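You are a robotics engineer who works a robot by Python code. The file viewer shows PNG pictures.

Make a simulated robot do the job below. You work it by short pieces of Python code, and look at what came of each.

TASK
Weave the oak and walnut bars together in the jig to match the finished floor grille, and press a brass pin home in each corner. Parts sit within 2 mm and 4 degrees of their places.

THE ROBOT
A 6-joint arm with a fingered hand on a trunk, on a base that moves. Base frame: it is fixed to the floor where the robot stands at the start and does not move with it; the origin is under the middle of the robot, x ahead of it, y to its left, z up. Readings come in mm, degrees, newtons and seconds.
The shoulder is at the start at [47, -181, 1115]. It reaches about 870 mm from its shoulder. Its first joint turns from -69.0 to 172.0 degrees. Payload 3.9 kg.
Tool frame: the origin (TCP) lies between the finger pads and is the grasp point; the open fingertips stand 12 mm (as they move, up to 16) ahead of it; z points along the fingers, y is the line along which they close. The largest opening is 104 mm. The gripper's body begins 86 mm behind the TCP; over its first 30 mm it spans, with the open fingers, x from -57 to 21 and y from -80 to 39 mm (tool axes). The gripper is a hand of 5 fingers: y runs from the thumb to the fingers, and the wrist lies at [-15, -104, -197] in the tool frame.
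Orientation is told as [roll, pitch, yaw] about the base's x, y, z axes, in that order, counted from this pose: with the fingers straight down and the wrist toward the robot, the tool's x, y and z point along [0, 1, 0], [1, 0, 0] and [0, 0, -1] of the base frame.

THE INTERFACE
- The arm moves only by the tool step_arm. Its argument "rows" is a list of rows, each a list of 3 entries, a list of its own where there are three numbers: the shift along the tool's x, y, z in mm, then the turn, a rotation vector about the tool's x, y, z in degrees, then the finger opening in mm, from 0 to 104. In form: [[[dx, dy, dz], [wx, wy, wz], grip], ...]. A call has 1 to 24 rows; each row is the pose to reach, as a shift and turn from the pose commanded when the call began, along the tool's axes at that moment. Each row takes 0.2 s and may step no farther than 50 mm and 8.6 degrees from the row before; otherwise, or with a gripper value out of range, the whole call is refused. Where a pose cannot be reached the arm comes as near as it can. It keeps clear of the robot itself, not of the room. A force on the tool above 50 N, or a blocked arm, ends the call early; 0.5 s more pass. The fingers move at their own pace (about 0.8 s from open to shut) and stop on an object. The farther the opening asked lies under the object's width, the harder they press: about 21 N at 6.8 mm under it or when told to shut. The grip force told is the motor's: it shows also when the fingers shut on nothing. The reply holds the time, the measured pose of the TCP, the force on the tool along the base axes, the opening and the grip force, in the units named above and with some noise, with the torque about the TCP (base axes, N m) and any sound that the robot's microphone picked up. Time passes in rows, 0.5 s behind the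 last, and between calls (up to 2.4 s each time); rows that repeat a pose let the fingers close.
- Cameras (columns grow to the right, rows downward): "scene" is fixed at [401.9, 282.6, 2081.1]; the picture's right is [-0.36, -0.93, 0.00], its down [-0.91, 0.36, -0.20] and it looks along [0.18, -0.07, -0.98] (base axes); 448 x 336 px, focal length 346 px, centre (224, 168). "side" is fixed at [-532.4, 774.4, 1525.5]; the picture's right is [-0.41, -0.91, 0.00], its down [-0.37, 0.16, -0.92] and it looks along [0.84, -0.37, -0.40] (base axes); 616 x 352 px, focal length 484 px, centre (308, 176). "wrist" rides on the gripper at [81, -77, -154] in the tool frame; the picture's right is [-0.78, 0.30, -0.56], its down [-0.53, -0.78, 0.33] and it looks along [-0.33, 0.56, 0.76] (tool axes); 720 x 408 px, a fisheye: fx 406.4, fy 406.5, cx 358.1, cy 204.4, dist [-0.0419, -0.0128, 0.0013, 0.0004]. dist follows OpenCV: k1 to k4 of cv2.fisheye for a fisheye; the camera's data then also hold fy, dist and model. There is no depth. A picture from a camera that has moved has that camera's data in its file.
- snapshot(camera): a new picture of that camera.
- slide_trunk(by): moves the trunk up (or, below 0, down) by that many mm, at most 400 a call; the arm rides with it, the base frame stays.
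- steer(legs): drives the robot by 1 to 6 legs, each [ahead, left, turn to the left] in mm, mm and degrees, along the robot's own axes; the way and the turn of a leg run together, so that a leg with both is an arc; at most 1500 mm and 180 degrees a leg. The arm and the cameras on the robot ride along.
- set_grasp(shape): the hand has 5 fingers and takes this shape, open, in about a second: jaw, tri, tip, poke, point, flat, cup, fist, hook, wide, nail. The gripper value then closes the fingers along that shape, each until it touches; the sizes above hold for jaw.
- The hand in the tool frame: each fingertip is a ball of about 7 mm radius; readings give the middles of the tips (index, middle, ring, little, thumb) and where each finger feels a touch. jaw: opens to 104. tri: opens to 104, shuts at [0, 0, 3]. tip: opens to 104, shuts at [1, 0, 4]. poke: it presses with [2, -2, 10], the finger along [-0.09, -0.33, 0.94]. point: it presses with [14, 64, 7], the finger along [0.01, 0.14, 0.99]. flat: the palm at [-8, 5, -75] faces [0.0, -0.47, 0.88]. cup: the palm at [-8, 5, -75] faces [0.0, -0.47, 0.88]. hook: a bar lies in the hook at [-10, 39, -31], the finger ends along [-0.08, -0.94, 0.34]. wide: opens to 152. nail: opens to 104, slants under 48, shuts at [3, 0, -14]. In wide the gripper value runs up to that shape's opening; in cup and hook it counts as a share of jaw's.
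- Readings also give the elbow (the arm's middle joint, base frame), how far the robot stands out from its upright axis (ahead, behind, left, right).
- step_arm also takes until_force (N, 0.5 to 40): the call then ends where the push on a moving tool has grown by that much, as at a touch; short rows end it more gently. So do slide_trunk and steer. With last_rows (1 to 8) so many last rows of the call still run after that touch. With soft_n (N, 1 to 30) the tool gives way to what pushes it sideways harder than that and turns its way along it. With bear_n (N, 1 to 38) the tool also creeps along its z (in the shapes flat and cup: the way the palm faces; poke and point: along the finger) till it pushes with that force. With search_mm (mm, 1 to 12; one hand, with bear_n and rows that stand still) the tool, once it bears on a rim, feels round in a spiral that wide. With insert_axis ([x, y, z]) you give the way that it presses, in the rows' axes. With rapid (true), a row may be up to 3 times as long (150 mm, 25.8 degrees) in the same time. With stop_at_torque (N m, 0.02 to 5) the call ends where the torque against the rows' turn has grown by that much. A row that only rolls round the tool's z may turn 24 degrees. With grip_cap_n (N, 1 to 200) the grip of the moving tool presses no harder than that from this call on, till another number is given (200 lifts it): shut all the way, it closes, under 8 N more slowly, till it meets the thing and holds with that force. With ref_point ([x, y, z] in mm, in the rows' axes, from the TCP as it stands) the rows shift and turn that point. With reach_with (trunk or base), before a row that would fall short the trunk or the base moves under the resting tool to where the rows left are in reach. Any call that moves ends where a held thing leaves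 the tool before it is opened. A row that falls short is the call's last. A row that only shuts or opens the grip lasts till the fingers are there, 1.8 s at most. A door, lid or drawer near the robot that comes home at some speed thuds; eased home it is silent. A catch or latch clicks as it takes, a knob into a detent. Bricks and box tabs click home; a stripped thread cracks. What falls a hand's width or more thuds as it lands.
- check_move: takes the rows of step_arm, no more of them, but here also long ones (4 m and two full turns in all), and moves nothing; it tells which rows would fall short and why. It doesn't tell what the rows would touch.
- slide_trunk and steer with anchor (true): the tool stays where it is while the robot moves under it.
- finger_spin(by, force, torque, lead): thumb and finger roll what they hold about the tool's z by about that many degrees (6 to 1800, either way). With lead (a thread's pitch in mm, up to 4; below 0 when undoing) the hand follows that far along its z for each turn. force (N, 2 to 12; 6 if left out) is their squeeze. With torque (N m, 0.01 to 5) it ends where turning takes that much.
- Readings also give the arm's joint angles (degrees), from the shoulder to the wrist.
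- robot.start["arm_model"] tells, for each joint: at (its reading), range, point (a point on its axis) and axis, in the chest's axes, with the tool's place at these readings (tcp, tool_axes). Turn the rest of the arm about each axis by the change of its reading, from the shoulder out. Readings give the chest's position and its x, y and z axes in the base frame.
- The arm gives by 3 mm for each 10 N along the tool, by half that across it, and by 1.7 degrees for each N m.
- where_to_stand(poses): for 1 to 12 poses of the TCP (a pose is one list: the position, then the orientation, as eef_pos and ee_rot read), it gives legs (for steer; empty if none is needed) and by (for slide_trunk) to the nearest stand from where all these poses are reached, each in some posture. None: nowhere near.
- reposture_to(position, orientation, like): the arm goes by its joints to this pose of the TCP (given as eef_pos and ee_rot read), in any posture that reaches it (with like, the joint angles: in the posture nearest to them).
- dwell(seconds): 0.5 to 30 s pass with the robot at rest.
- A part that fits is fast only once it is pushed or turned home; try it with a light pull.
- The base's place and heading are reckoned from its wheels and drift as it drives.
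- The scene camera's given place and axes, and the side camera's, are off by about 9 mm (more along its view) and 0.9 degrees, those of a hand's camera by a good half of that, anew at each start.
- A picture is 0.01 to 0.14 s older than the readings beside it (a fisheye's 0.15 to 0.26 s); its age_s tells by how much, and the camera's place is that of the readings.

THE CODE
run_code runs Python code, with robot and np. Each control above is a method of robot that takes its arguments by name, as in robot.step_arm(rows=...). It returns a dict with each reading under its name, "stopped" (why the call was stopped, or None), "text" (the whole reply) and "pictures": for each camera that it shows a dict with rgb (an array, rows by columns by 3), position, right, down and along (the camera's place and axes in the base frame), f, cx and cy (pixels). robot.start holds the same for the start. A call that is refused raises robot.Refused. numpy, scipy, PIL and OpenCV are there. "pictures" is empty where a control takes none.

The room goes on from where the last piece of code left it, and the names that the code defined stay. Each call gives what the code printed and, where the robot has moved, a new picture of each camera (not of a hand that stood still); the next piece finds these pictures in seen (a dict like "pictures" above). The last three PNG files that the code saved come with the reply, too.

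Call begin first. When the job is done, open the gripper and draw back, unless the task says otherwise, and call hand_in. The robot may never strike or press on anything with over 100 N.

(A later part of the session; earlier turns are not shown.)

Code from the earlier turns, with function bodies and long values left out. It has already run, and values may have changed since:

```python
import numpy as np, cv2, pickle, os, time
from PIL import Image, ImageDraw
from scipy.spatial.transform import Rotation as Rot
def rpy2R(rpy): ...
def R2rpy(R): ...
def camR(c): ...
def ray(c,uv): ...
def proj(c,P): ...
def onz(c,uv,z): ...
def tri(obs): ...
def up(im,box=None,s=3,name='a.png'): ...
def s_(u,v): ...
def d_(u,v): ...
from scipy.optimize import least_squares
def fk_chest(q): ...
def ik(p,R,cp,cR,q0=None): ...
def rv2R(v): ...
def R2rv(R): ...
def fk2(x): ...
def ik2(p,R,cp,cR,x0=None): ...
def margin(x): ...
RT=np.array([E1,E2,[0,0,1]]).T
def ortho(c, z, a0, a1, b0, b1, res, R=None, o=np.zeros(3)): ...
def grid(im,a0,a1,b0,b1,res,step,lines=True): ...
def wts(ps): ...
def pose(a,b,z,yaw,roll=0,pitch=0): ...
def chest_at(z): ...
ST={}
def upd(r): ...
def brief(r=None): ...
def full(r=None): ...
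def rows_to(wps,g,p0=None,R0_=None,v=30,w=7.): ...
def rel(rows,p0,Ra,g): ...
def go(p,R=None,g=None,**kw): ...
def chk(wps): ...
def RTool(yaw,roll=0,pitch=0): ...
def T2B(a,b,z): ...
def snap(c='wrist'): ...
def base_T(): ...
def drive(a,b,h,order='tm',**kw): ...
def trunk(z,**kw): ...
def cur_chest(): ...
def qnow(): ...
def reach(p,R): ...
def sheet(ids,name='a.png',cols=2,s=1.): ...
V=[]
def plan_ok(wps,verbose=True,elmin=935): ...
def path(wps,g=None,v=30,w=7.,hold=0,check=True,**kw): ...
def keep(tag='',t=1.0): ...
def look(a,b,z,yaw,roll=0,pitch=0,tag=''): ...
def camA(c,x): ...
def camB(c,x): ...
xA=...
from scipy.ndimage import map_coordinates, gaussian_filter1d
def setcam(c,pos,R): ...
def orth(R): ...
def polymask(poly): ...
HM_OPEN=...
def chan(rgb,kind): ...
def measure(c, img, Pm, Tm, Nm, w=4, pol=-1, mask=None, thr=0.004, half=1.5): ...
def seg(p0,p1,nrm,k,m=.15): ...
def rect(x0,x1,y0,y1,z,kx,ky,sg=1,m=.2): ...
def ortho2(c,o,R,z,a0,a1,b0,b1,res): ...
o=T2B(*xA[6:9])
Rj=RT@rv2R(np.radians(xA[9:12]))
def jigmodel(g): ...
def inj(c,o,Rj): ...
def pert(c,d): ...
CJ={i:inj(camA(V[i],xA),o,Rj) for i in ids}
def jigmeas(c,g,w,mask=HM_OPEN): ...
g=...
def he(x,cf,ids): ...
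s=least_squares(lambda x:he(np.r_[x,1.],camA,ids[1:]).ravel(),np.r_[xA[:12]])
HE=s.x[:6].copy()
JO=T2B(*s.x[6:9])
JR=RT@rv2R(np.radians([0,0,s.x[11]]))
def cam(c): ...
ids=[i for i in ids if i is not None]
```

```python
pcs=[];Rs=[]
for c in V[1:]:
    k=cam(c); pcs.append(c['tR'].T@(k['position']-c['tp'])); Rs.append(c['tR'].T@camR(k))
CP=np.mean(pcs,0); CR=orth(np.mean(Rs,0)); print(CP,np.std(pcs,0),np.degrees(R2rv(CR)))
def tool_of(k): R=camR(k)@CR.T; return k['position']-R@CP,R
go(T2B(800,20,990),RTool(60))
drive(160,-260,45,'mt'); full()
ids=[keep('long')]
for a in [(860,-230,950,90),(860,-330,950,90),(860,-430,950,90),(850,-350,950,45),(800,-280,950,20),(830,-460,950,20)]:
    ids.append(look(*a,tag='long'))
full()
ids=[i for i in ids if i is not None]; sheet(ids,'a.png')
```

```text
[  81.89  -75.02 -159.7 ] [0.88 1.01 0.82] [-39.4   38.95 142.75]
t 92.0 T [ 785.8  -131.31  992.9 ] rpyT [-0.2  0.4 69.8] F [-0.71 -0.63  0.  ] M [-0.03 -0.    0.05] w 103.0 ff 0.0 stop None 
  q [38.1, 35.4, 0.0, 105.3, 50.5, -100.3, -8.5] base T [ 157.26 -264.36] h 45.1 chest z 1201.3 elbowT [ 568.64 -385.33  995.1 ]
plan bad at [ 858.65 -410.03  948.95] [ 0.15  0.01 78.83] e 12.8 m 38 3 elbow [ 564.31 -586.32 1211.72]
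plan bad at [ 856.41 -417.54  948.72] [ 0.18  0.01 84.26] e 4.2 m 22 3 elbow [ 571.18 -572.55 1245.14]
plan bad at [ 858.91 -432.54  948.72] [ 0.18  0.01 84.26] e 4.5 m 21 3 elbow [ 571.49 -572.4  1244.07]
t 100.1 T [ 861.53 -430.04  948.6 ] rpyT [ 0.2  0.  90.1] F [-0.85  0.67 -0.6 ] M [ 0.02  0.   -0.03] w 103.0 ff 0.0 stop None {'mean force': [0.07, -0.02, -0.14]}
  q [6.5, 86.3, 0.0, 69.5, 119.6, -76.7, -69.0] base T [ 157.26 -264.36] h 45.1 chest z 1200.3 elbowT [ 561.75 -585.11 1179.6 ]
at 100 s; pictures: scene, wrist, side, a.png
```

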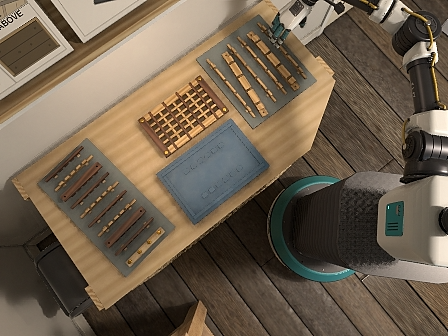

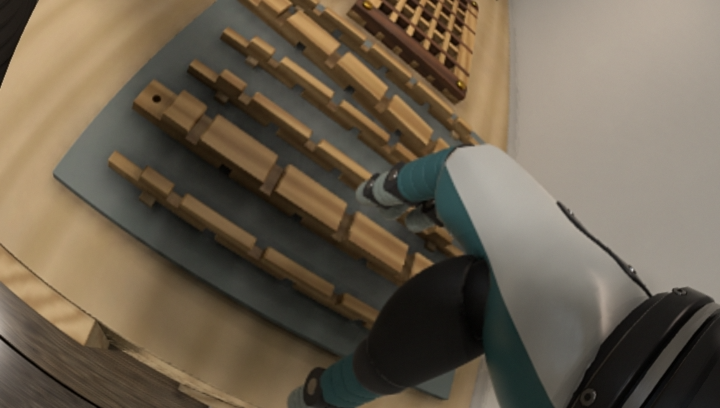

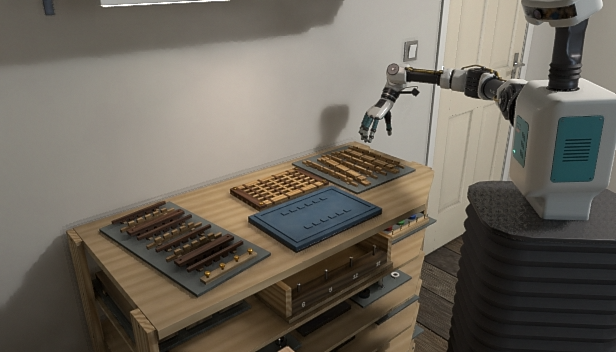

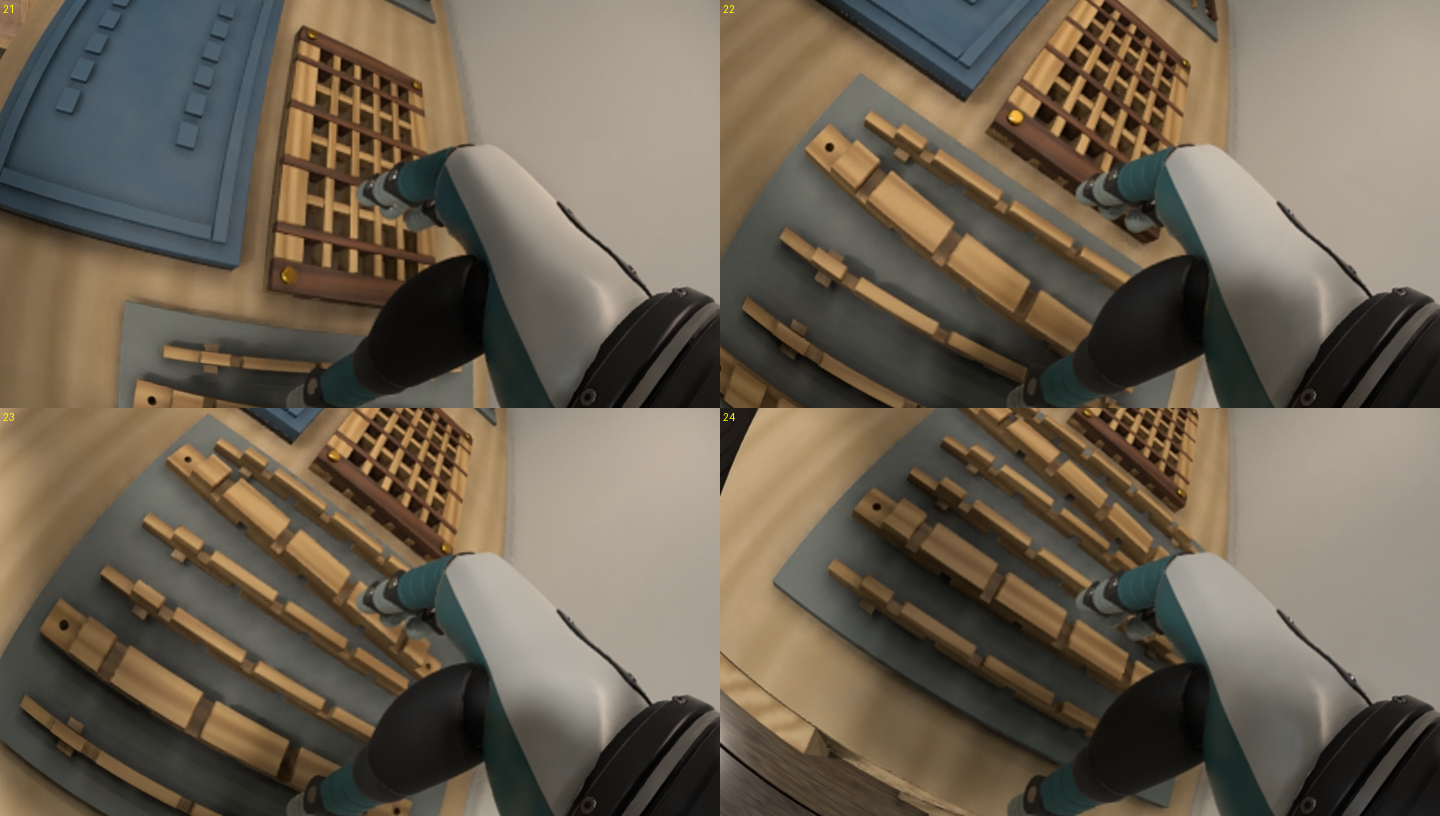

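```python
ids=[]
for a in [(850,-280,960,85),(820,-280,950,20),(830,-420,950,10),(880,-330,930,45),(800,-400,960,0,0,-15)]:
    ids.append(look(*a,tag='long'))
full()
ids=[i for i in ids if i is not None]; sheet(ids,'a.png')
up(V[23]['rgb'],(0,0,440,408),3,'b.png')
```

```text
plan bad at [ 835.89 -280.7   954.8 ] [-0.16 -0.04 55.4 ] e 2.3 m 39 2 elbow [ 559.99 -590.58 1176.57]
plan bad at [ 844.71 -313.3   956.77] [-0.24 -0.04 67.62] e 4.5 m 48 2 elbow [ 566.57 -580.07 1238.15]
skip (880, -330, 930, 45, 0, 0) would fall short: row 1 (row 1: the arm can't take that pose from this posture; short by 11.0 mm and 6.0 degrees; another posture of the arm reaches the last pose; with reach_with the robot looks for a place from which the rows are in reach)
fingertips at the last pose, as now bent (base frame): [[9
plan bad at [ 839.3  -305.03  959.04] [-2.08 -2.75 68.07] e 19.4 m 44 2 elbow [ 560.99 -590.07 1184.37]
t 102.7 T [ 849.13 -281.29  958.8 ] rpyT [-0.3  0.  84.9] F [ 0.12 -0.66 -0.5 ] M [ 0.02 -0.02  0.02] w 103.0 ff 0.1 stop None {'mean force': [0.07, 0.03, 0.16]}
  q [27.0, 64.2, 0.0, 87.9, 86.8, -83.7, -38.5] base T [ 157.26 -264.36] h 45.1 chest z 1201.1 elbowT [ 575.72 -523.86 1078.5 ]
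at 103 s; pictures: scene, wrist, side, a.png, b.png
```

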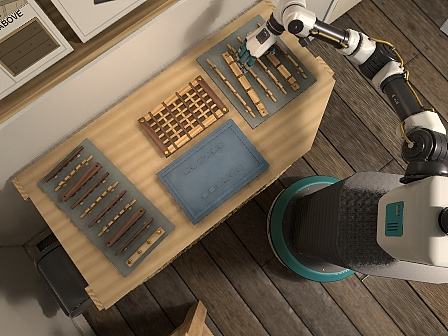

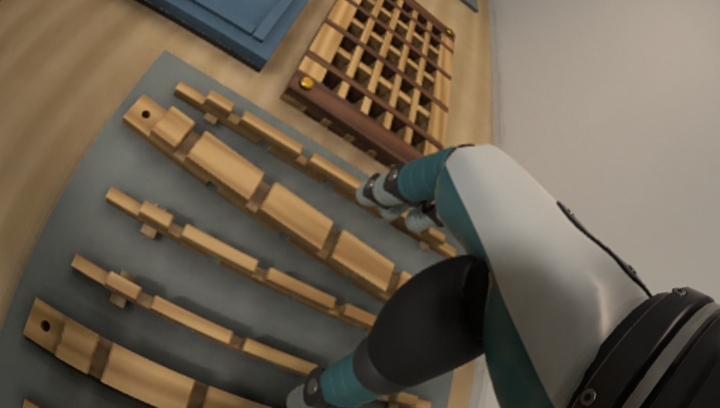

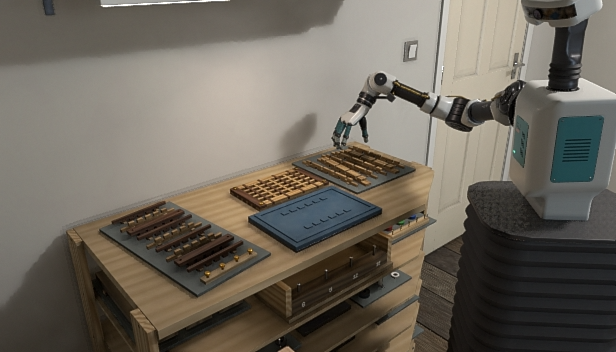

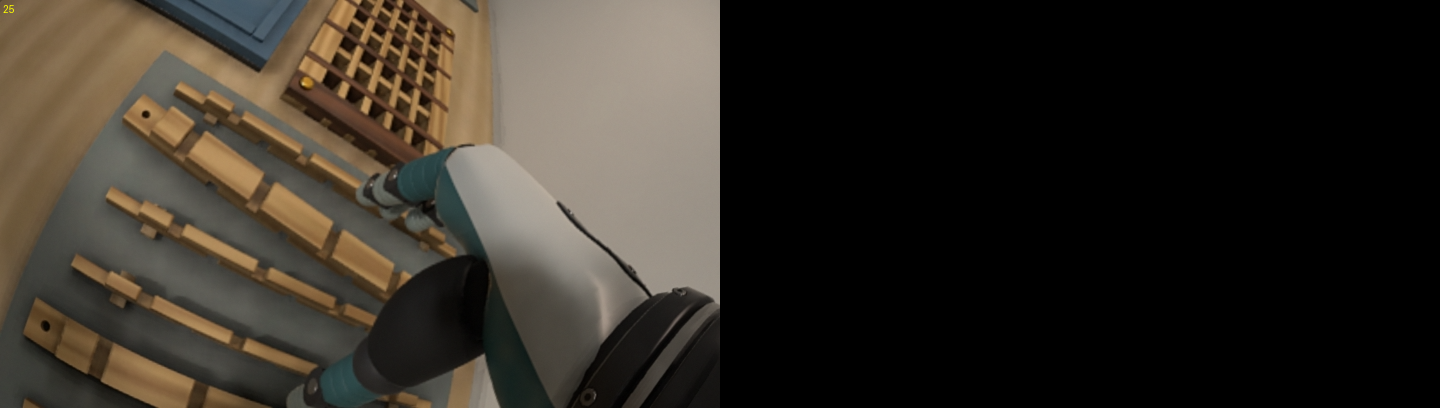

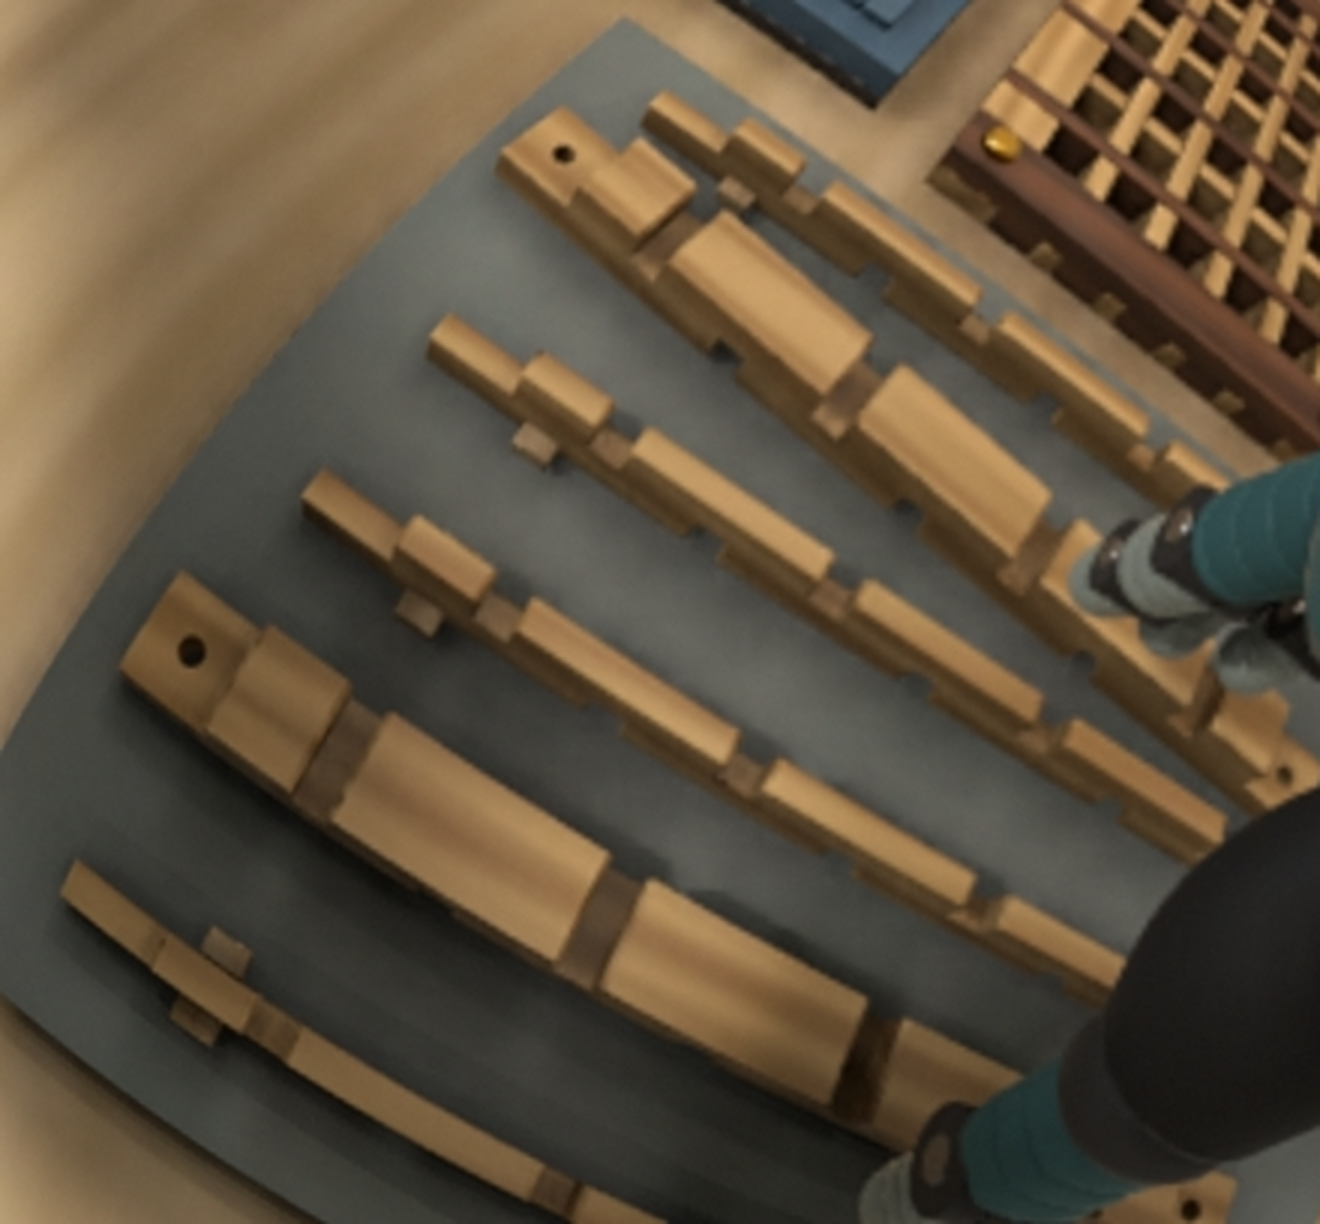

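```python
src = r'''
def rob2w(x,y,z,yaw=0,roll=0,pitch=0):
    a,b,h=base_T(); Rh=rv2R([0,0,np.radians(h)]); return RT@(np.array([a,b,0])+Rh@np.array([x,y,z],float)),RTool(h+yaw,roll,pitch)
def sigma(x):
    a,b,ps,ax=fk2(x); J=np.r_[np.cross(ax,a-ps).T,200*ax.T]; return np.linalg.svd(J,compute_uv=False)[-1]
def w2rob(p=None,R=None):
    a,b,h=base_T(); Rh=rv2R([0,0,np.radians(h)]); p=ST['p'] if p is None else p; R=ST['R'] if R is None else R
    return Rh.T@(RT.T@p-[a,b,0]),R2rpy(Rh.T@RT.T@R)
'''
open('h10.py','w').write(src); exec(src)
print(w2rob(),sigma(qnow()))
wp=[rob2w(520,-330,1000,25)]
print(plan_ok(wp)); path(wp); print(sigma(qnow()))
drive(100,-30,90,'mt'); full()
ids=[keep('chair')]
up(V[ids[0]]['rgb'],None,2,'a.png')
```

```text
(array([ 476.38, -502.03,  958.8 ]), array([-0.3,  0. , 39.8])) 43.05257854533482
True
62.63224283705467
t 108.4 T [ 418.09  497.19 1003.6 ] rpyT [  0.2   0.  115.6] F [0.54 0.05 0.1 ] M [ 0.    0.   -0.01] w 103.0 ff 0.0 stop None 
  q [36.5, 35.8, 0.0, 111.1, 51.9, -101.9, -4.0] base T [ 98.65 -30.7 ] h 90.9 chest z 1201.0 elbowT [470.07 174.06 989.4 ]
at 109 s; pictures: scene, wrist, side, a.png
```

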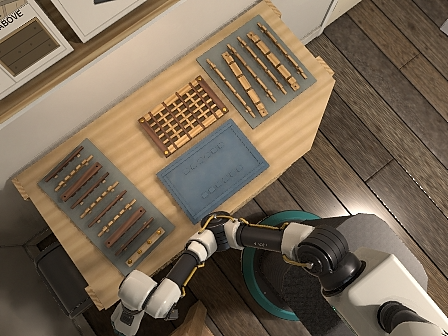

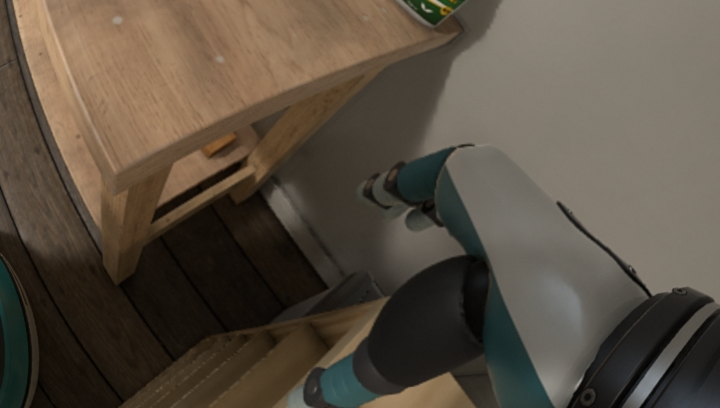

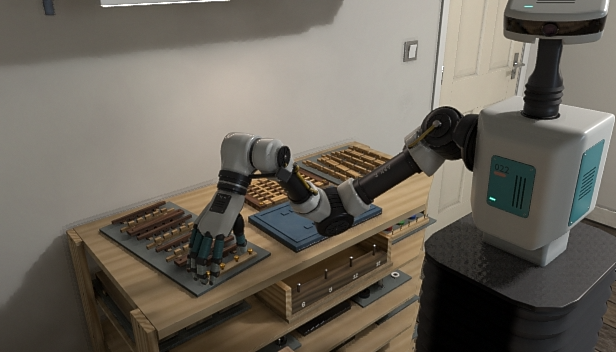

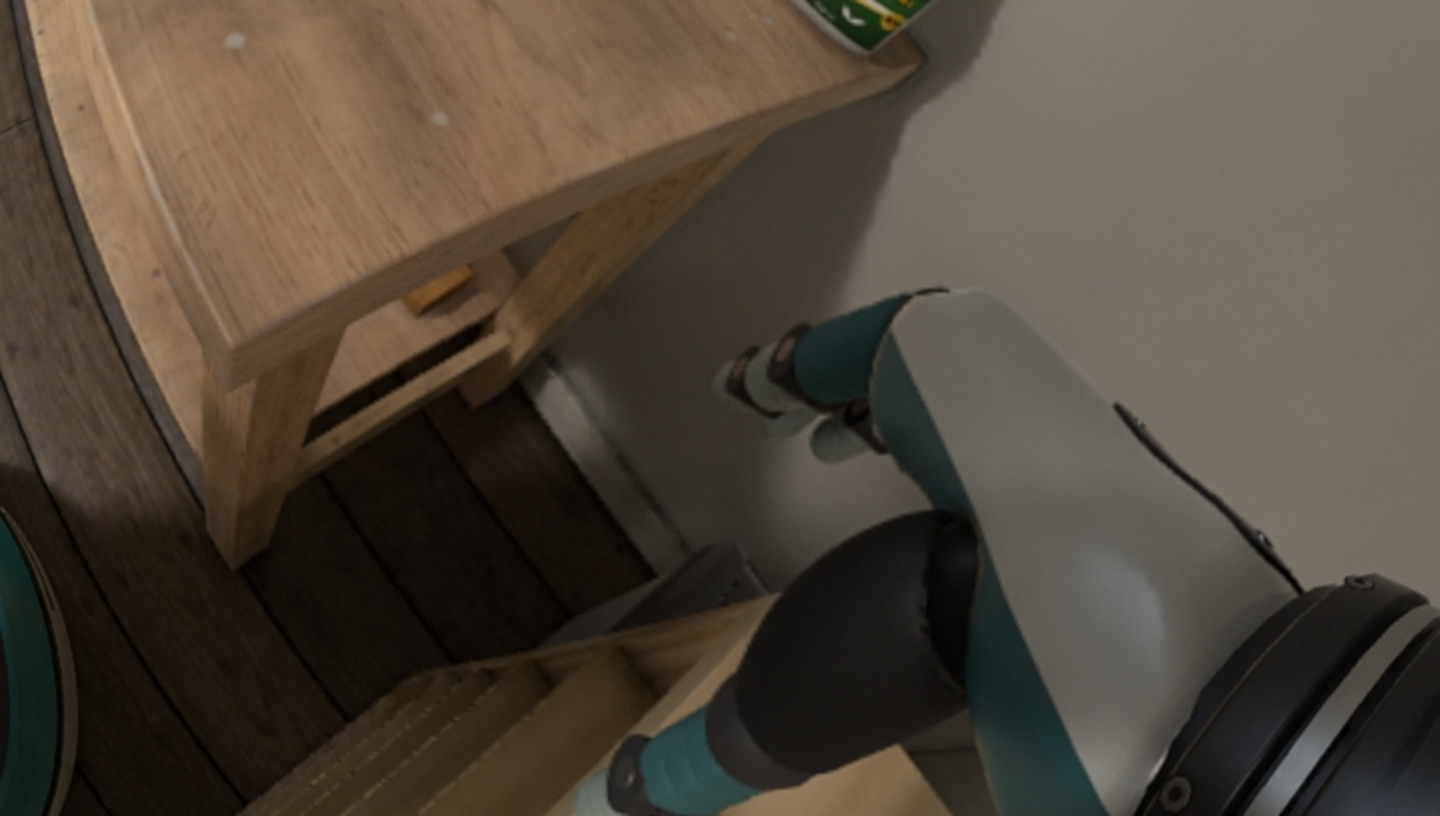

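```python
k=cam(V[-1])
for nm,uv in [('foot',(118,284)),('foot2',(135,272)),('foot3',(103,270)),('farfoot',(237,203)),('wall',(262,192)),('wall2',(328,288)),('shelf foot',(205,338)),('shelf foot2',(122,406)),('ring',(39,360)),('ring',(20,285))]:
    print(nm,RT.T@onz(k,uv,0))
for z in (750,800,850): print(z,[RT.T@onz(k,uv,z) for uv in [(116,174),(42,0),(463,31)]])
for z in (100,200,300): print(z,[RT.T@onz(k,uv,z) for uv in [(100,245),(13,0)]])
ids=[]
for a in [(620,400,1000,80),(650,400,960,55),(740,380,960,45),(820,350,960,40),(870,320,960,30)]:
    ids.append(look(*a,tag='short'))
full()
ids=[i for i in ids if i is not None]; sheet(ids,'a.png')
```

```text
foot [241.   512.17   0.  ]
foot2 [239.98 576.17   0.  ]
foot3 [184.69 495.07   0.  ]
farfoot [231.25 980.67   0.  ]
wall [ 243.31 1081.82    0.  ]
wall2 [ 632.77 1077.5     0.  ]
shelf foot [507.29 637.14   0.  ]
shelf foot2 [514.12 303.26   0.  ]
ring [282.51 169.21   0.  ]
ring [ 85.44 237.95   0.  ]
750 [array([229.37, 493.03, 750.  ]), array([-73.22, 488.11, 750.  ]), array([ 221.02, 1380.95,  750.  ])]
800 [array([247.52, 480.63, 800.  ]), array([-18.42, 476.3 , 800.  ]), array([ 240.18, 1261.  ,  800.  ])]
850 [array([265.68, 468.23, 850.  ]), array([ 36.39, 464.5 , 850.  ]), array([ 259.35, 1141.05,  850.  ])]
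100 [array([142.2 , 514.26, 100.  ]), array([-857.78,  524.73,  100.  ])]
200 [array([164.5 , 502.63, 200.  ]), array([-741.39,  512.12,  200.  ])]
300 [array([186.81, 491.  , 300.  ]), array([-624.99,  499.5 ,  300.  ])]
plan bad at [ 530.93  442.95 1000.67] [ 0.1  -0.03 95.82] e 7.2 m 28 2 elbow [ 607.15   33.09 1191.81]
plan bad at [545.27 443.93 978.86] [ 0.1  -0.02 82.55] e 4.0 m 28 2 elbow [ 606.15   30.68 1169.81]
plan bad at [556.91 446.65 983.71] [ 0.13 -0.03 85.34] e 5.8 m 30 2 elbow [ 606.73   31.73 1178.87]
plan bad at [553.06 447.76 987.67] [ 0.15 -0.04 90.4 ] e 4.8 m 31 2 elbow [ 606.92   32.33 1183.25]
plan bad at [554.72 443.65 989.05] [ 0.16 -0.04 89.92] e 11.2 m 31 2 elbow [ 598.19   39.82 1126.12]
t 109.4 T [ 419.59  496.64 1001.5 ] rpyT [  0.2  -0.1 115.6] F [-0.16  0.15  0.7 ] M [0.02 0.03 0.01] w 103.0 ff 0.0 stop None {'mean force': [-0.2, -0.1, -0.34]}
  q [36.5, 35.7, 0.0, 111.1, 51.8, -101.9, -4.0] base T [ 98.65 -30.7 ] h 90.8 chest z 1201.0 elbowT [470.07 174.06 989.4 ]
Traceback (most recent call last):
  File "code26", line 11, in <module>
    ids=[i for i in ids if i is not None]; sheet(ids,'a.png')
                                           ~~~~~^^^^^^^^^^^^^
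IndexError: list index out of range
at 109 s; pictures: none, as the robot has not moved
```

```python
src = r'''
def evalpose(stand,tp,x0=None):
    a,b,h,cz=stand; cp,cR=chest_at(cz); Rh=rv2R([0,0,np.radians(h)])
    p=Rh.T@(np.array(tp[:3],float)-[a,b,0]); R=rv2R([0,0,np.radians(tp[3]-h)])@rpy2R([tp[4] if len(tp)>4 else 0,tp[5] if len(tp)>5 else 0,0])
    x,e=ik2(p,R,cp,cR,x0)
    if e>1: return -99,x,None
    m,j=margin(x); sg=sigma(x); er=cR@fk2(x)[2][2]+cp; el=Rh@er+[a,b,0]
    body=max(np.hypot(er[0]+20,er[1])-300,er[2]-(cz-200))
    tab=max(440-el[0],el[2]-945)
    return min(m,sg-32,body*.5,tab*.7),x,dict(m=round(m),j=j,sg=round(sg),body=round(body),tab=round(tab))
def search(tps,A=(60,120,185),B=(160,),H=range(0,101,15),Z=(1050,1120,1200,1280),n=4):
    out=[]
    for a in A:
        for b in B:
            for h in H:
                for z in Z:
                    sc=99; inf=[]; x=None
                    for tp in tps:
                        s,x,i=evalpose((a,b,h,z),tp,x); sc=min(sc,s); inf.append(i)
                        if sc<-5: break
                    out.append((sc,(a,b,h,z),inf))
    out.sort(key=lambda t:-t[0])
    for o in out[:n]: print('  ',round(o[0],1),o[1],o[2][:3])
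    return out[0][1]
'''
open('h11.py','w').write(src); exec(src)
t0=time.time()
for nm,(a,b) in {'S1':(988,460),'S2':(940,452),'S4':(855,441),'S6':(768,429),'S9':(637,409)}.items():
    print(nm); search([(a,b,880,8.5),(a,b,940,8.5)],A=(60,130,190),B=(80,160),H=range(20,111,10),Z=(980,1050,1120,1200),n=3)
print(time.time()-t0)
```

```text
S1
   21.1 (190, 160, 60, 1120) [{'m': 39, 'j': 4, 'sg': 54, 'body': 168, 'tab': 50}, {'m': 34, 'j': 4, 'sg': 53, 'body': 177, 'tab': 81}]
   16.7 (190, 160, 70, 1120) [{'m': 33, 'j': 4, 'sg': 59, 'body': 180, 'tab': 24}, {'m': 27, 'j': 4, 'sg': 57, 'body': 190, 'tab': 52}]
   16.4 (190, 160, 70, 1200) [{'m': 42, 'j': 2, 'sg': 48, 'body': 159, 'tab': 98}, {'m': 39, 'j': 4, 'sg': 53, 'body': 168, 'tab': 114}]
S2
   33.9 (190, 160, 60, 1200) [{'m': 42, 'j': 4, 'sg': 70, 'body': 123, 'tab': 71}, {'m': 34, 'j': 4, 'sg': 74, 'body': 133, 'tab': 90}]
   28.5 (190, 160, 70, 1200) [{'m': 36, 'j': 4, 'sg': 73, 'body': 139, 'tab': 54}, {'m': 28, 'j': 4, 'sg': 70, 'body': 152, 'tab': 73}]
   25.3 (190, 80, 80, 1200) [{'m': 40, 'j': 4, 'sg': 58, 'body': 158, 'tab': 77}, {'m': 32, 'j': 4, 'sg': 57, 'body': 169, 'tab': 95}]
S4
   31.4 (130, 160, 50, 1200) [{'m': 31, 'j': 1, 'sg': 72, 'body': 95, 'tab': 75}, {'m': 32, 'j': 1, 'sg': 77, 'body': 105, 'tab': 93}]
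   30.9 (130, 80, 70, 1200) [{'m': 39, 'j': 4, 'sg': 70, 'body': 131, 'tab': 67}, {'m': 31, 'j': 4, 'sg': 72, 'body': 142, 'tab': 86}]
   28.1 (130, 160, 60, 1200) [{'m': 36, 'j': 4, 'sg': 85, 'body': 108, 'tab': 44}, {'m': 28, 'j': 4, 'sg': 86, 'body': 121, 'tab': 64}]
S6
   33.3 (60, 80, 60, 1200) [{'m': 37, 'j': 1, 'sg': 70, 'body': 108, 'tab': 75}, {'m': 33, 'j': 4, 'sg': 75, 'body': 118, 'tab': 93}]
   30.7 (60, 160, 50, 1200) [{'m': 31, 'j': 1, 'sg': 86, 'body': 82, 'tab': 52}, {'m': 31, 'j': 4, 'sg': 90, 'body': 95, 'tab': 71}]
   26.5 (60, 80, 70, 1200) [{'m': 34, 'j': 4, 'sg': 79, 'body': 122, 'tab': 48}, {'m': 26, 'j': 4, 'sg': 79, 'body': 135, 'tab': 67}]
S9
   11.1 (60, 80, 60, 1200) [{'m': 23, 'j': 4, 'sg': 108, 'body': 22, 'tab': 88}, {'m': 15, 'j': 4, 'sg': 107, 'body': 42, 'tab': 75}]
   10.8 (60, 80, 50, 1120) [{'m': 14, 'j': 1, 'sg': 115, 'body': 35, 'tab': 97}, {'m': 11, 'j': 4, 'sg': 115, 'body': 58, 'tab': 81}]
   7.9 (60, 80, 70, 1200) [{'m': 16, 'j': 4, 'sg': 90, 'body': 54, 'tab': 43}, {'m': 8, 'j': 4, 'sg': 83, 'body': 75, 'tab': 28}]
18.475770473480225
at 109 s; pictures: none, as the robot has not moved
```

```python
t0=time.time()
print('jig 90'); search([(656,67,892,90),(656,67,950,90),(656,195,892,90),(656,-61,892,90)],A=(20,100,180),B=(-100,-20,60,140),H=range(20,91,15),Z=(1120,1200,1280))
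print('jig -90'); search([(656,67,892,-90),(656,67,950,-90)],A=(20,100,180),B=(60,160),H=range(-15,61,15),Z=(1120,1200,1280))
print('jig 0'); search([(656,67,892,0),(656,67,950,0),(583,67,892,0),(729,67,892,0)],A=(-40,20,100,180),B=(-20,60,140),H=range(10,71,15),Z=(1120,1200,1280))
print('long'); search([(860,-170,880,90),(860,-170,950,90)],A=(120,185),B=(-400,-300,-200,-100),H=range(20,81,15),Z=(1120,1200,1280))
print(time.time()-t0)
```

```text
jig 90
   25.3 (20, -100, 50, 1280) [{'m': 34, 'j': 4, 'sg': 79, 'body': 104, 'tab': 101}, {'m': 28, 'j': 4, 'sg': 78, 'body': 118, 'tab': 116}, {'m': 38, 'j': 4, 'sg': 58, 'body': 94, 'tab': 141}]
   20.5 (20, 60, 35, 1280) [{'m': 26, 'j': 4, 'sg': 76, 'body': 104, 'tab': 104}, {'m': 20, 'j': 4, 'sg': 76, 'body': 118, 'tab': 119}, {'m': 28, 'j': 4, 'sg': 73, 'body': 74, 'tab': 115}]
   19.0 (20, -20, 35, 1280) [{'m': 26, 'j': 4, 'sg': 78, 'body': 82, 'tab': 105}, {'m': 19, 'j': 4, 'sg': 83, 'body': 93, 'tab': 116}, {'m': 28, 'j': 1, 'sg': 51, 'body': 76, 'tab': 154}]
   14.1 (20, 140, 35, 1280) [{'m': 29, 'j': 4, 'sg': 66, 'body': 134, 'tab': 124}, {'m': 25, 'j': 4, 'sg': 64, 'body': 150, 'tab': 144}, {'m': 25, 'j': 4, 'sg': 78, 'body': 89, 'tab': 102}]
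jig -90
   8.3 (20, 160, 15, 1280) [{'m': 15, 'j': 1, 'sg': 43, 'body': 45, 'tab': 166}, {'m': 8, 'j': 4, 'sg': 59, 'body': 45, 'tab': 169}]
   0.5 (20, 60, 15, 1200) [{'m': 6, 'j': 1, 'sg': 36, 'body': 83, 'tab': 138}, {'m': 1, 'j': 4, 'sg': 45, 'body': 96, 'tab': 151}]
   0.1 (20, 60, 30, 1280) [{'m': 8, 'j': 4, 'sg': 53, 'body': 53, 'tab': 149}, {'m': 0, 'j': 4, 'sg': 66, 'body': 56, 'tab': 155}]
   -2.1 (20, 160, 15, 1200) [{'m': 4, 'j': 4, 'sg': 72, 'body': 50, 'tab': 92}, {'m': -2, 'j': 4, 'sg': 76, 'body': 61, 'tab': 96}]
jig 0
   33.2 (-40, 140, 40, 1280) [{'m': 41, 'j': 4, 'sg': 86, 'body': 93, 'tab': 163}, {'m': 33, 'j': 4, 'sg': 72, 'body': 114, 'tab': 145}, {'m': 37, 'j': 2, 'sg': 68, 'body': 89, 'tab': 204}]
   27.2 (-40, -20, 55, 1280) [{'m': 36, 'j': 4, 'sg': 85, 'body': 89, 'tab': 118}, {'m': 27, 'j': 4, 'sg': 72, 'body': 109, 'tab': 99}, {'m': 28, 'j': 4, 'sg': 75, 'body': 64, 'tab': 155}]
   21.3 (20, 140, 40, 1280) [{'m': 38, 'j': 4, 'sg': 72, 'body': 89, 'tab': 137}, {'m': 30, 'j': 4, 'sg': 53, 'body': 119, 'tab': 113}, {'m': 25, 'j': 2, 'sg': 54, 'body': 85, 'tab': 179}]
   16.8 (-40, 60, 40, 1200) [{'m': 25, 'j': 4, 'sg': 87, 'body': 83, 'tab': 132}, {'m': 17, 'j': 4, 'sg': 79, 'body': 102, 'tab': 110}, {'m': 17, 'j': 4, 'sg': 70, 'body': 53, 'tab': 173}]
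long
   28.8 (185, -300, 50, 1280) [{'m': 35, 'j': 4, 'sg': 64, 'body': 124, 'tab': 122}, {'m': 29, 'j': 4, 'sg': 67, 'body': 139, 'tab': 138}]
   25.0 (185, -400, 65, 1280) [{'m': 45, 'j': 4, 'sg': 59, 'body': 146, 'tab': 137}, {'m': 40, 'j': 4, 'sg': 57, 'body': 164, 'tab': 162}]
   21.8 (185, -300, 50, 1200) [{'m': 29, 'j': 4, 'sg': 67, 'body': 149, 'tab': 59}, {'m': 22, 'j': 4, 'sg': 64, 'body': 164, 'tab': 83}]
   20.4 (185, -200, 35, 1280) [{'m': 28, 'j': 4, 'sg': 55, 'body': 113, 'tab': 135}, {'m': 20, 'j': 4, 'sg': 65, 'body': 123, 'tab': 144}]
7.446472883224487
at 109 s; pictures: none, as the robot has not moved
```

```python
src = r'''
JC=np.array([656.,67.,0.]); ZB=882.15
def B2T(p): return RT.T@(np.array(p,float)-TO)
def T2B(a,b,z): return TO+RT@np.array([a,b,z],float)
def base_T():
    b=ST['r']['robot x, y, heading']; t=B2T([b[0],b[1],0]); return t[0],t[1],b[2]-np.degrees(np.arctan2(RT[1,0],RT[0,0]))
def brief(r=None):
    r=r or ST['r']
    known=set(robot.start.keys())|{"joints allow a turn about the tool's z of"}
    ex={k:v for k,v in r.items() if k not in known}
    print('t',r['time_s'],'T',B2T(r['eef_pos']),'rpy',R2rpy(RT.T@rpy2R(r['ee_rot'])),'F',RT.T@np.array(r['force']),'M',RT.T@np.array(r['moment']),'w',r['grip_width'],'ff',r['finger_force'],'stop',r['stopped'],ex if ex else '')
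def full(r=None):
    r=r or ST['r']; brief(r)
    print('  q',r['joint angles'],'base',np.array(base_T()),'cz',r['chest position'][2],'elbow',B2T(r['elbow']))
def rob2w(x,y,z,yaw=0,roll=0,pitch=0):
    a,b,h=base_T(); Rh=rv2R([0,0,np.radians(h)]); return T2B(*(np.array([a,b,0])+Rh@np.array([x,y,z],float))),RTool(h+yaw,roll,pitch)
def w2rob(p=None,R=None):
    a,b,h=base_T(); Rh=rv2R([0,0,np.radians(h)]); p=ST['p'] if p is None else p; R=ST['R'] if R is None else R
    return Rh.T@(B2T(p)-[a,b,0]),R2rpy(Rh.T@RT.T@R)
def plan_ok(wps,verbose=True,elmin=935):
    cp,cR=cur_chest(); x=qnow()
    for p,R in rows_to(wps,0,v=25,w=6):
        x,e=ik2(p,R,cp,cR,x); m,j=margin(x); el=B2T(cR@fk2(x)[2][2]+cp); sg=sigma(x)
        if e>1 or m<1 or sg<25 or (el[2]<elmin and el[0]>430):
            if verbose: print('plan bad at',B2T(p),R2rpy(RT.T@R),'e',round(e,1),'m',round(m),j,'sg',round(sg),'elbow',el)
            return False
    return True
def cam(c): return camA(c,HE)
def camT(c):
    k=cam(c); to,rt=c.get('TF',(TO,RT)); return setcam(k,rt.T@(k['position']-to),rt.T@camR(k))
def keep(tag='',t=1.0):
    r=upd(robot.dwell(seconds=t)); c=dict(snap()); c['tp']=ST['p'].copy(); c['tR']=ST['R'].copy(); c['tag']=tag; c['base']=r['robot x, y, heading']; c['q']=r['joint angles']; c['w']=r['grip_width']; c['tips']=r['fingertips']; c['chest']=(r['chest position'],r['chest axes']); c['TF']=(TO.copy(),RT.copy()); c['F']=r.get('mean force')
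    V.append(c); os.makedirs('views',exist_ok=True); pickle.dump(c,open('views/%04d.pkl'%(len(V)-1),'wb')); return len(V)-1
def mv(a,b,z,yaw,roll=0,pitch=0,g=None,**kw):
    wp=[(T2B(a,b,z),RTool(yaw,roll,pitch))]
    if not plan_ok(wp): raise RuntimeError('plan')
    return path(wp,g,**kw)
def mvr(x,y,z,yaw,g=None,**kw):
    wp=[rob2w(x,y,z,yaw)]
    if not plan_ok(wp): raise RuntimeError('plan')
    return path(wp,g,**kw)
I3=np.eye(3)
def top(k,z,a0,a1,b0,b1,res,name=None,step=10):
    I=grid(ortho(k,z,a0,a1,b0,b1,res,R=I3),a0,a1,b0,b1,res,step,False)
    if name: I.save(name)
    return I
'''
open('h12.py','w').write(src); exec(src)
RT=JR.copy(); TO=JO-RT@np.array([656,67,ZB])
mvr(530,-340,1000,-10)
drive(110,120,58,'tm'); full()
ids=[]
for a in [(660,400,1000,50),(750,400,950,50),(840,400,950,45),(830,360,950,10),(700,340,950,10)]:
    ids.append(look(*a,tag='short'))
full()
ids=[i for i in ids if i is not None]; sheet(ids,'a.png')
```

```text
t 115.4 T [ 668.23  403.09 1000.  ] rpy [ 0.    0.   49.33] F [-0.37 -0.52 -0.1 ] M [-0.01 -0.02  0.  ] w 103.0 ff 0.1 stop None 
  q [37.3, 22.3, 0.0, 112.4, 17.1, -108.5, 14.7] base [107.16 123.46  59.13] cz 1200.5 elbow [482.85 156.99 960.9 ]
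plan bad at [700. 340. 950.] [ 0.  0. 10.] e 0.0 m 6 4 sg 71 elbow [460.8  129.65 934.3 ]
t 124.3 T [828.91 361.27 951.  ] rpy [ 0.2  -0.1   9.93] F [ 0.1  -0.35  0.  ] M [ 0.01 -0.03 -0.04] w 103.0 ff 0.0 stop None {'mean force': [-0.22, -0.08, -0.31]}
  q [44.0, 27.7, 0.0, 79.6, -0.3, -92.0, 36.4] base [107.13 123.36  59.13] cz 1200.8 elbow [517.29 156.17 994.8 ]
at 124 s; pictures: scene, wrist, side, a.png
```

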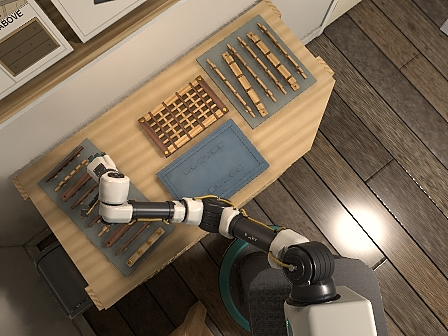

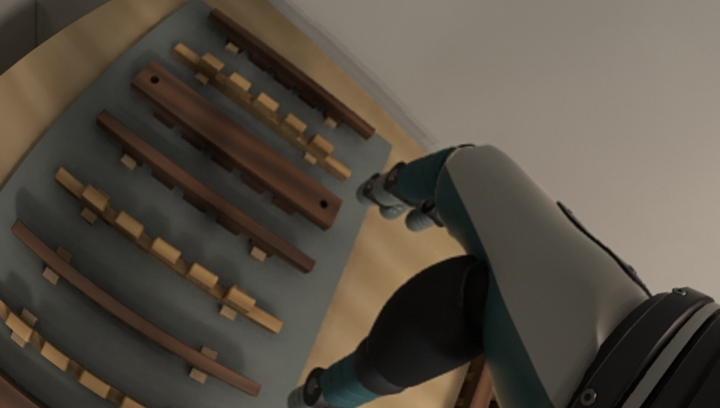

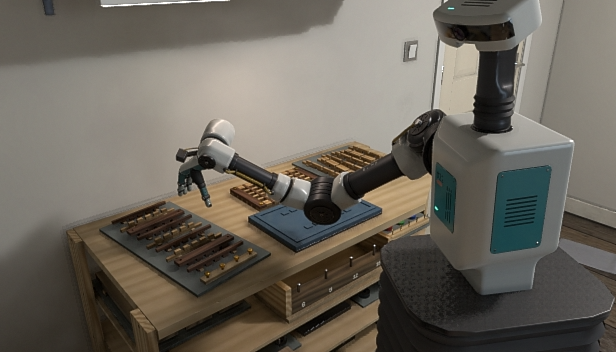

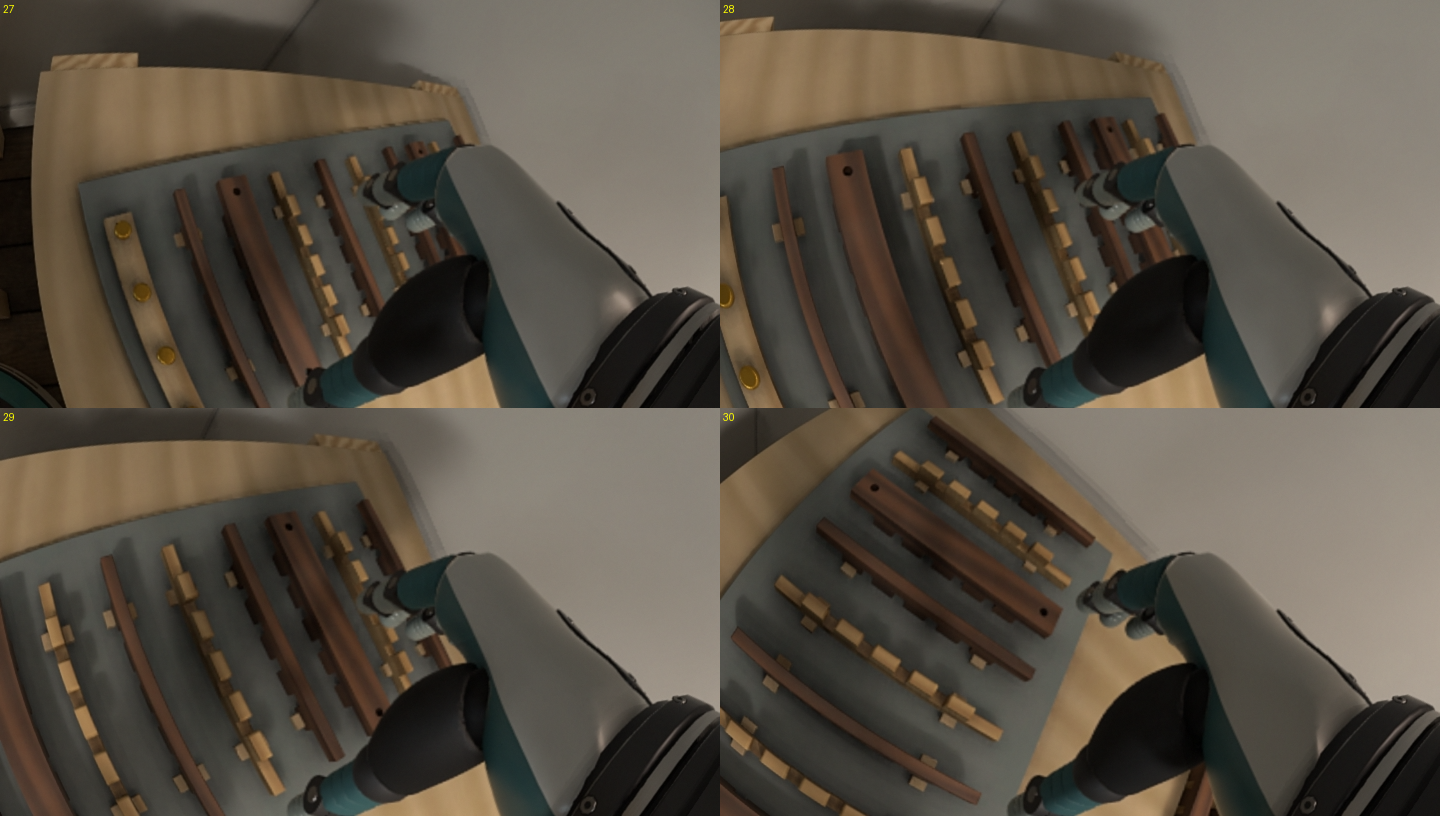

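```python
src = r'''
DIM=dict(H=18.,c=0.6,dc=0.0,wn=8.,ww=24.)
def barspec(kind,D=None):
    D=D or DIM; c=D['c']; n=4+c
    if kind[0]=='L':
        L=140; up_=[(-140,-116+c)]+[(y-n,y+n) for y in(-90,-30,30,90)]+[(116-c,140)]; dn=[(y-n,y+n) for y in(-60,0,60)]
    else:
        L=85; nn=[(-85,-61+c)]+[(y-n,y+n) for y in(-39,-13,13,39)]+[(61-c,85)]
        up_,dn=(nn,[]) if kind[0]=='O' else ([],nn)
    return L,(D['ww'] if kind[1]=='w' else D['wn']),up_,dn
def barboxes(kind,D=None):
    D=D or DIM; L,w,up_,dn=barspec(kind,D); H=D['H']
    xs=sorted(set([-L,L]+[v for a in up_+dn for v in a])); B=[]
    for a,b in zip(xs[:-1],xs[1:]):
        m=(a+b)/2; z0=H/2+D['dc'] if any(u<m<v for u,v in dn) else 0; z1=H/2-D['dc'] if any(u<m<v for u,v in up_) else H
        B.append([a,-w/2,z0,b,w/2,z1])
    return np.array(B)
def baredges(kind,D=None,step=4.):
    # columns: point, direction, normal A, normal B (the two faces), class
    D=D or DIM; B=barboxes(kind,D); B0=barboxes(kind,dict(DIM,H=18.,c=.6,dc=0)); E=[]; H=D['H']
    def add(p0,p1,na,nb,k,cl,m):
        S=seg(p0,p1,na,k,m); E.append(np.c_[S,np.tile(nb,(k,1)),np.full(k,cl)])
    for i,b in enumerate(B):
        x0,y0,z0,x1,y1,z1=b; ln=B0[i,3]-B0[i,0]; k=max(2,int(ln/step)); wide=kind[1]=='w'
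        for y,s in((y0,-1),(y1,1)):
            add((x0,y,z1),(x1,y,z1),(0,s,0),(0,0,1),k,0 if B0[i,5]>17 else 1,min(.3,2/ln))
            add((x0,y,z0),(x1,y,z0),(0,s,0),(0,0,-1),k,2,min(.3,2/ln))
        for x,s,j in((x0,-1,i-1),(x1,1,i+1)):
            nb=B[j] if 0<=j<len(B) else None; kk=6 if wide else 3; mm=.1 if wide else .3
            if nb is None or nb[5]<z1-1:
                add((x,y0,z1),(x,y1,z1),(s,0,0),(0,0,1),kk,3 if B0[i,5]>17 else 4,mm)
                zl=z0 if nb is None else nb[5]
                for y,sy in((y0,-1),(y1,1)): add((x,y,zl),(x,y,z1),(s,0,0),(0,sy,0),2,5,.33)
            if nb is None or nb[2]>z0+1:
                add((x,y0,z0),(x,y1,z0),(s,0,0),(0,0,-1),kk,6,mm)
                if nb is not None:
                    for y,sy in((y0,-1),(y1,1)): add((x,y,z0),(x,y,nb[2]),(s,0,0),(0,sy,0),2,5,.33)
    return np.concatenate(E)
def blocked(cp,P,B,eps=.4):
    d=cp-P; n=np.linalg.norm(d,axis=1)[:,None]; d=d/n; O=P+d*eps; d=np.where(np.abs(d)<1e-9,1e-9,d)
    t0=(B[None,:,:3]+.02-O[:,None])/d[:,None]; t1=(B[None,:,3:]-.02-O[:,None])/d[:,None]
    tn=np.minimum(t0,t1).max(2); tf=np.maximum(t0,t1).min(2)
    return ((tn<tf)&(tf>0)).any(1)
def inframe(k,o,R): return setcam(k,R.T@(k['position']-o),R.T@camR(k))
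def measure_rgb(c,Pm,Tm,w=4,mask=None,thr=.012,half=1.2,prior=0.):
    img=c['rgb'].astype(np.float32)/255
    u=proj(c,Pm); t=proj(c,Pm+Tm*.5)-u; tl=np.linalg.norm(t,axis=1); t/=tl[:,None]+1e-9; n=np.stack([-t[:,1],t[:,0]],1)
    ss=np.arange(-w-2,w+2.01,.25); tt=np.linspace(-half,half,3)
    G=u[:,None,None,:]+n[:,None,None,:]*ss[None,:,None,None]+t[:,None,None,:]*tt[None,None,:,None]
    pr=np.stack([map_coordinates(img[...,q],[G[...,1],G[...,0]],order=1,mode='nearest').mean(2) for q in range(3)],-1)
    d=np.linalg.norm(gaussian_filter1d(pr,2.5,axis=1,order=1)*4,axis=2)
    pk=np.zeros_like(d); pk[:,1:-1]=np.where((d[:,1:-1]>=d[:,:-2])&(d[:,1:-1]>=d[:,2:]),d[:,1:-1],0)
    pk*=np.exp(-.5*(ss/(w*.8))**2)[None]
    k=pk[:,8:-8].argmax(1)+8; ii=np.arange(len(u)); a,b,cc=d[ii,k-1],d[ii,k],d[ii,k+1]
    off=ss[k]+.25*np.clip(.5*(a-cc)/np.minimum(a-2*b+cc,-1e-9),-1,1)
    ok=(b>thr)&(pk[ii,k]>0)&(u[:,0]>w+3)&(u[:,0]<716-w)&(u[:,1]>w+3)&(u[:,1]<404-w)&(tl>.15)
    ok&=((Pm-c['position'])@c['along'])>0
    if mask is not None:
        ui=np.clip(np.round(u).astype(int),0,[719,407]); ok&=~mask[ui[:,1],ui[:,0]]
    return u+n*off[:,None],n,b,ok
def barvis(kb,kind,E,D=None,occ=()):
    cp=kb['position']; v=cp-E[:,:3]; v/=np.linalg.norm(v,axis=1)[:,None]
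    fa=(v*E[:,6:9]).sum(1); fb=(v*E[:,9:12]).sum(1)
    vis=((fa>0)|(fb>0))&~blocked(cp,E[:,:3],barboxes(kind,D))
    return vis,fa,fb
def P6(x): return np.array(x[:3],float),Rot.from_euler('xyz',[x[4],x[5],x[3]],degrees=True).as_matrix()
def drawbar(I,k,kind,o,R,s=1,box=(0,0),col=(0,255,0),D=None):
    kb=inframe(k,o,R); E=baredges(kind,D,step=2.); vis,_,_=barvis(kb,kind,E,D); d=ImageDraw.Draw(I)
    for u in (proj(kb,E[vis,:3])+.5-box)*s: d.ellipse([u[0]-1,u[1]-1,u[0]+1,u[1]+1],fill=col)
def big(k,s=2,box=(0,0,720,408)): return Image.fromarray(k['rgb']).crop(box).resize((int((box[2]-box[0])*s),int((box[3]-box[1])*s)),Image.LANCZOS)
'''
open('h13.py','w').write(src); exec(src)
for k,o_ in {'S3 hL':[(29,(289,118)),(30,(154.5,79.5)),(28,(390,129))],'S3 hR':[(29,(379,304)),(30,(323.5,203.5))],'S8 hL':[(27,(236.5,190.5)),(28,(127.5,171))],
 'stay':[(30,(228,312)),(29,(242,343))],'mat':[(29,(357,75)),(28,(430,97)),(27,(447,118))],'pin':[(27,(142,292)),(28,(4,296))],'pin2':[(27,(166,355)),(28,(29,378))],
 'Lw h':[(22,(109.5,147)),(23,(188,51)),(25,(145.5,114))],'Lw2 h':[(23,(63.5,217)),(24,(156.5,98.5)),(25,(45,326))],'matR':[(22,(142,74)),(23,(208,6)),(25,(166,52))]}.items():
    p,e=tri([(camT(V[i]),np.array(uv,float)-.5) for i,uv in o_]); print(k,p,np.array(e))
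top(camT(V[30]),883,700,1030,310,590,.3,'a.png')
top(camT(V[23]),883,700,1030,-450,-130,.3,'b.png')
```

```text
S3 hL [880.04 524.57 889.74] [0.93 1.2  0.31]
S3 hR [902.62 381.49 888.42] [0.66 0.67]
S8 hL [664.1  491.77 890.36] [0.62 0.82]
stay [804.52 388.4  877.48] [0.87 0.89]
mat [994.69 589.92 859.92] [1.48 0.33 0.81]
pin [579.95 427.61 891.23] [0.46 0.58]
pin2 [586.33 384.67 891.54] [0.38 0.49]
Lw h [ 710.13 -210.71  884.02] [0.67 0.53 0.79]
Lw2 h [ 714.14 -359.65  878.54] [1.64 1.38 2.01]
matR [ 689.35 -147.61  873.66] [1.05 1.32 1.44]
at 124 s; pictures: a.png, b.png
```

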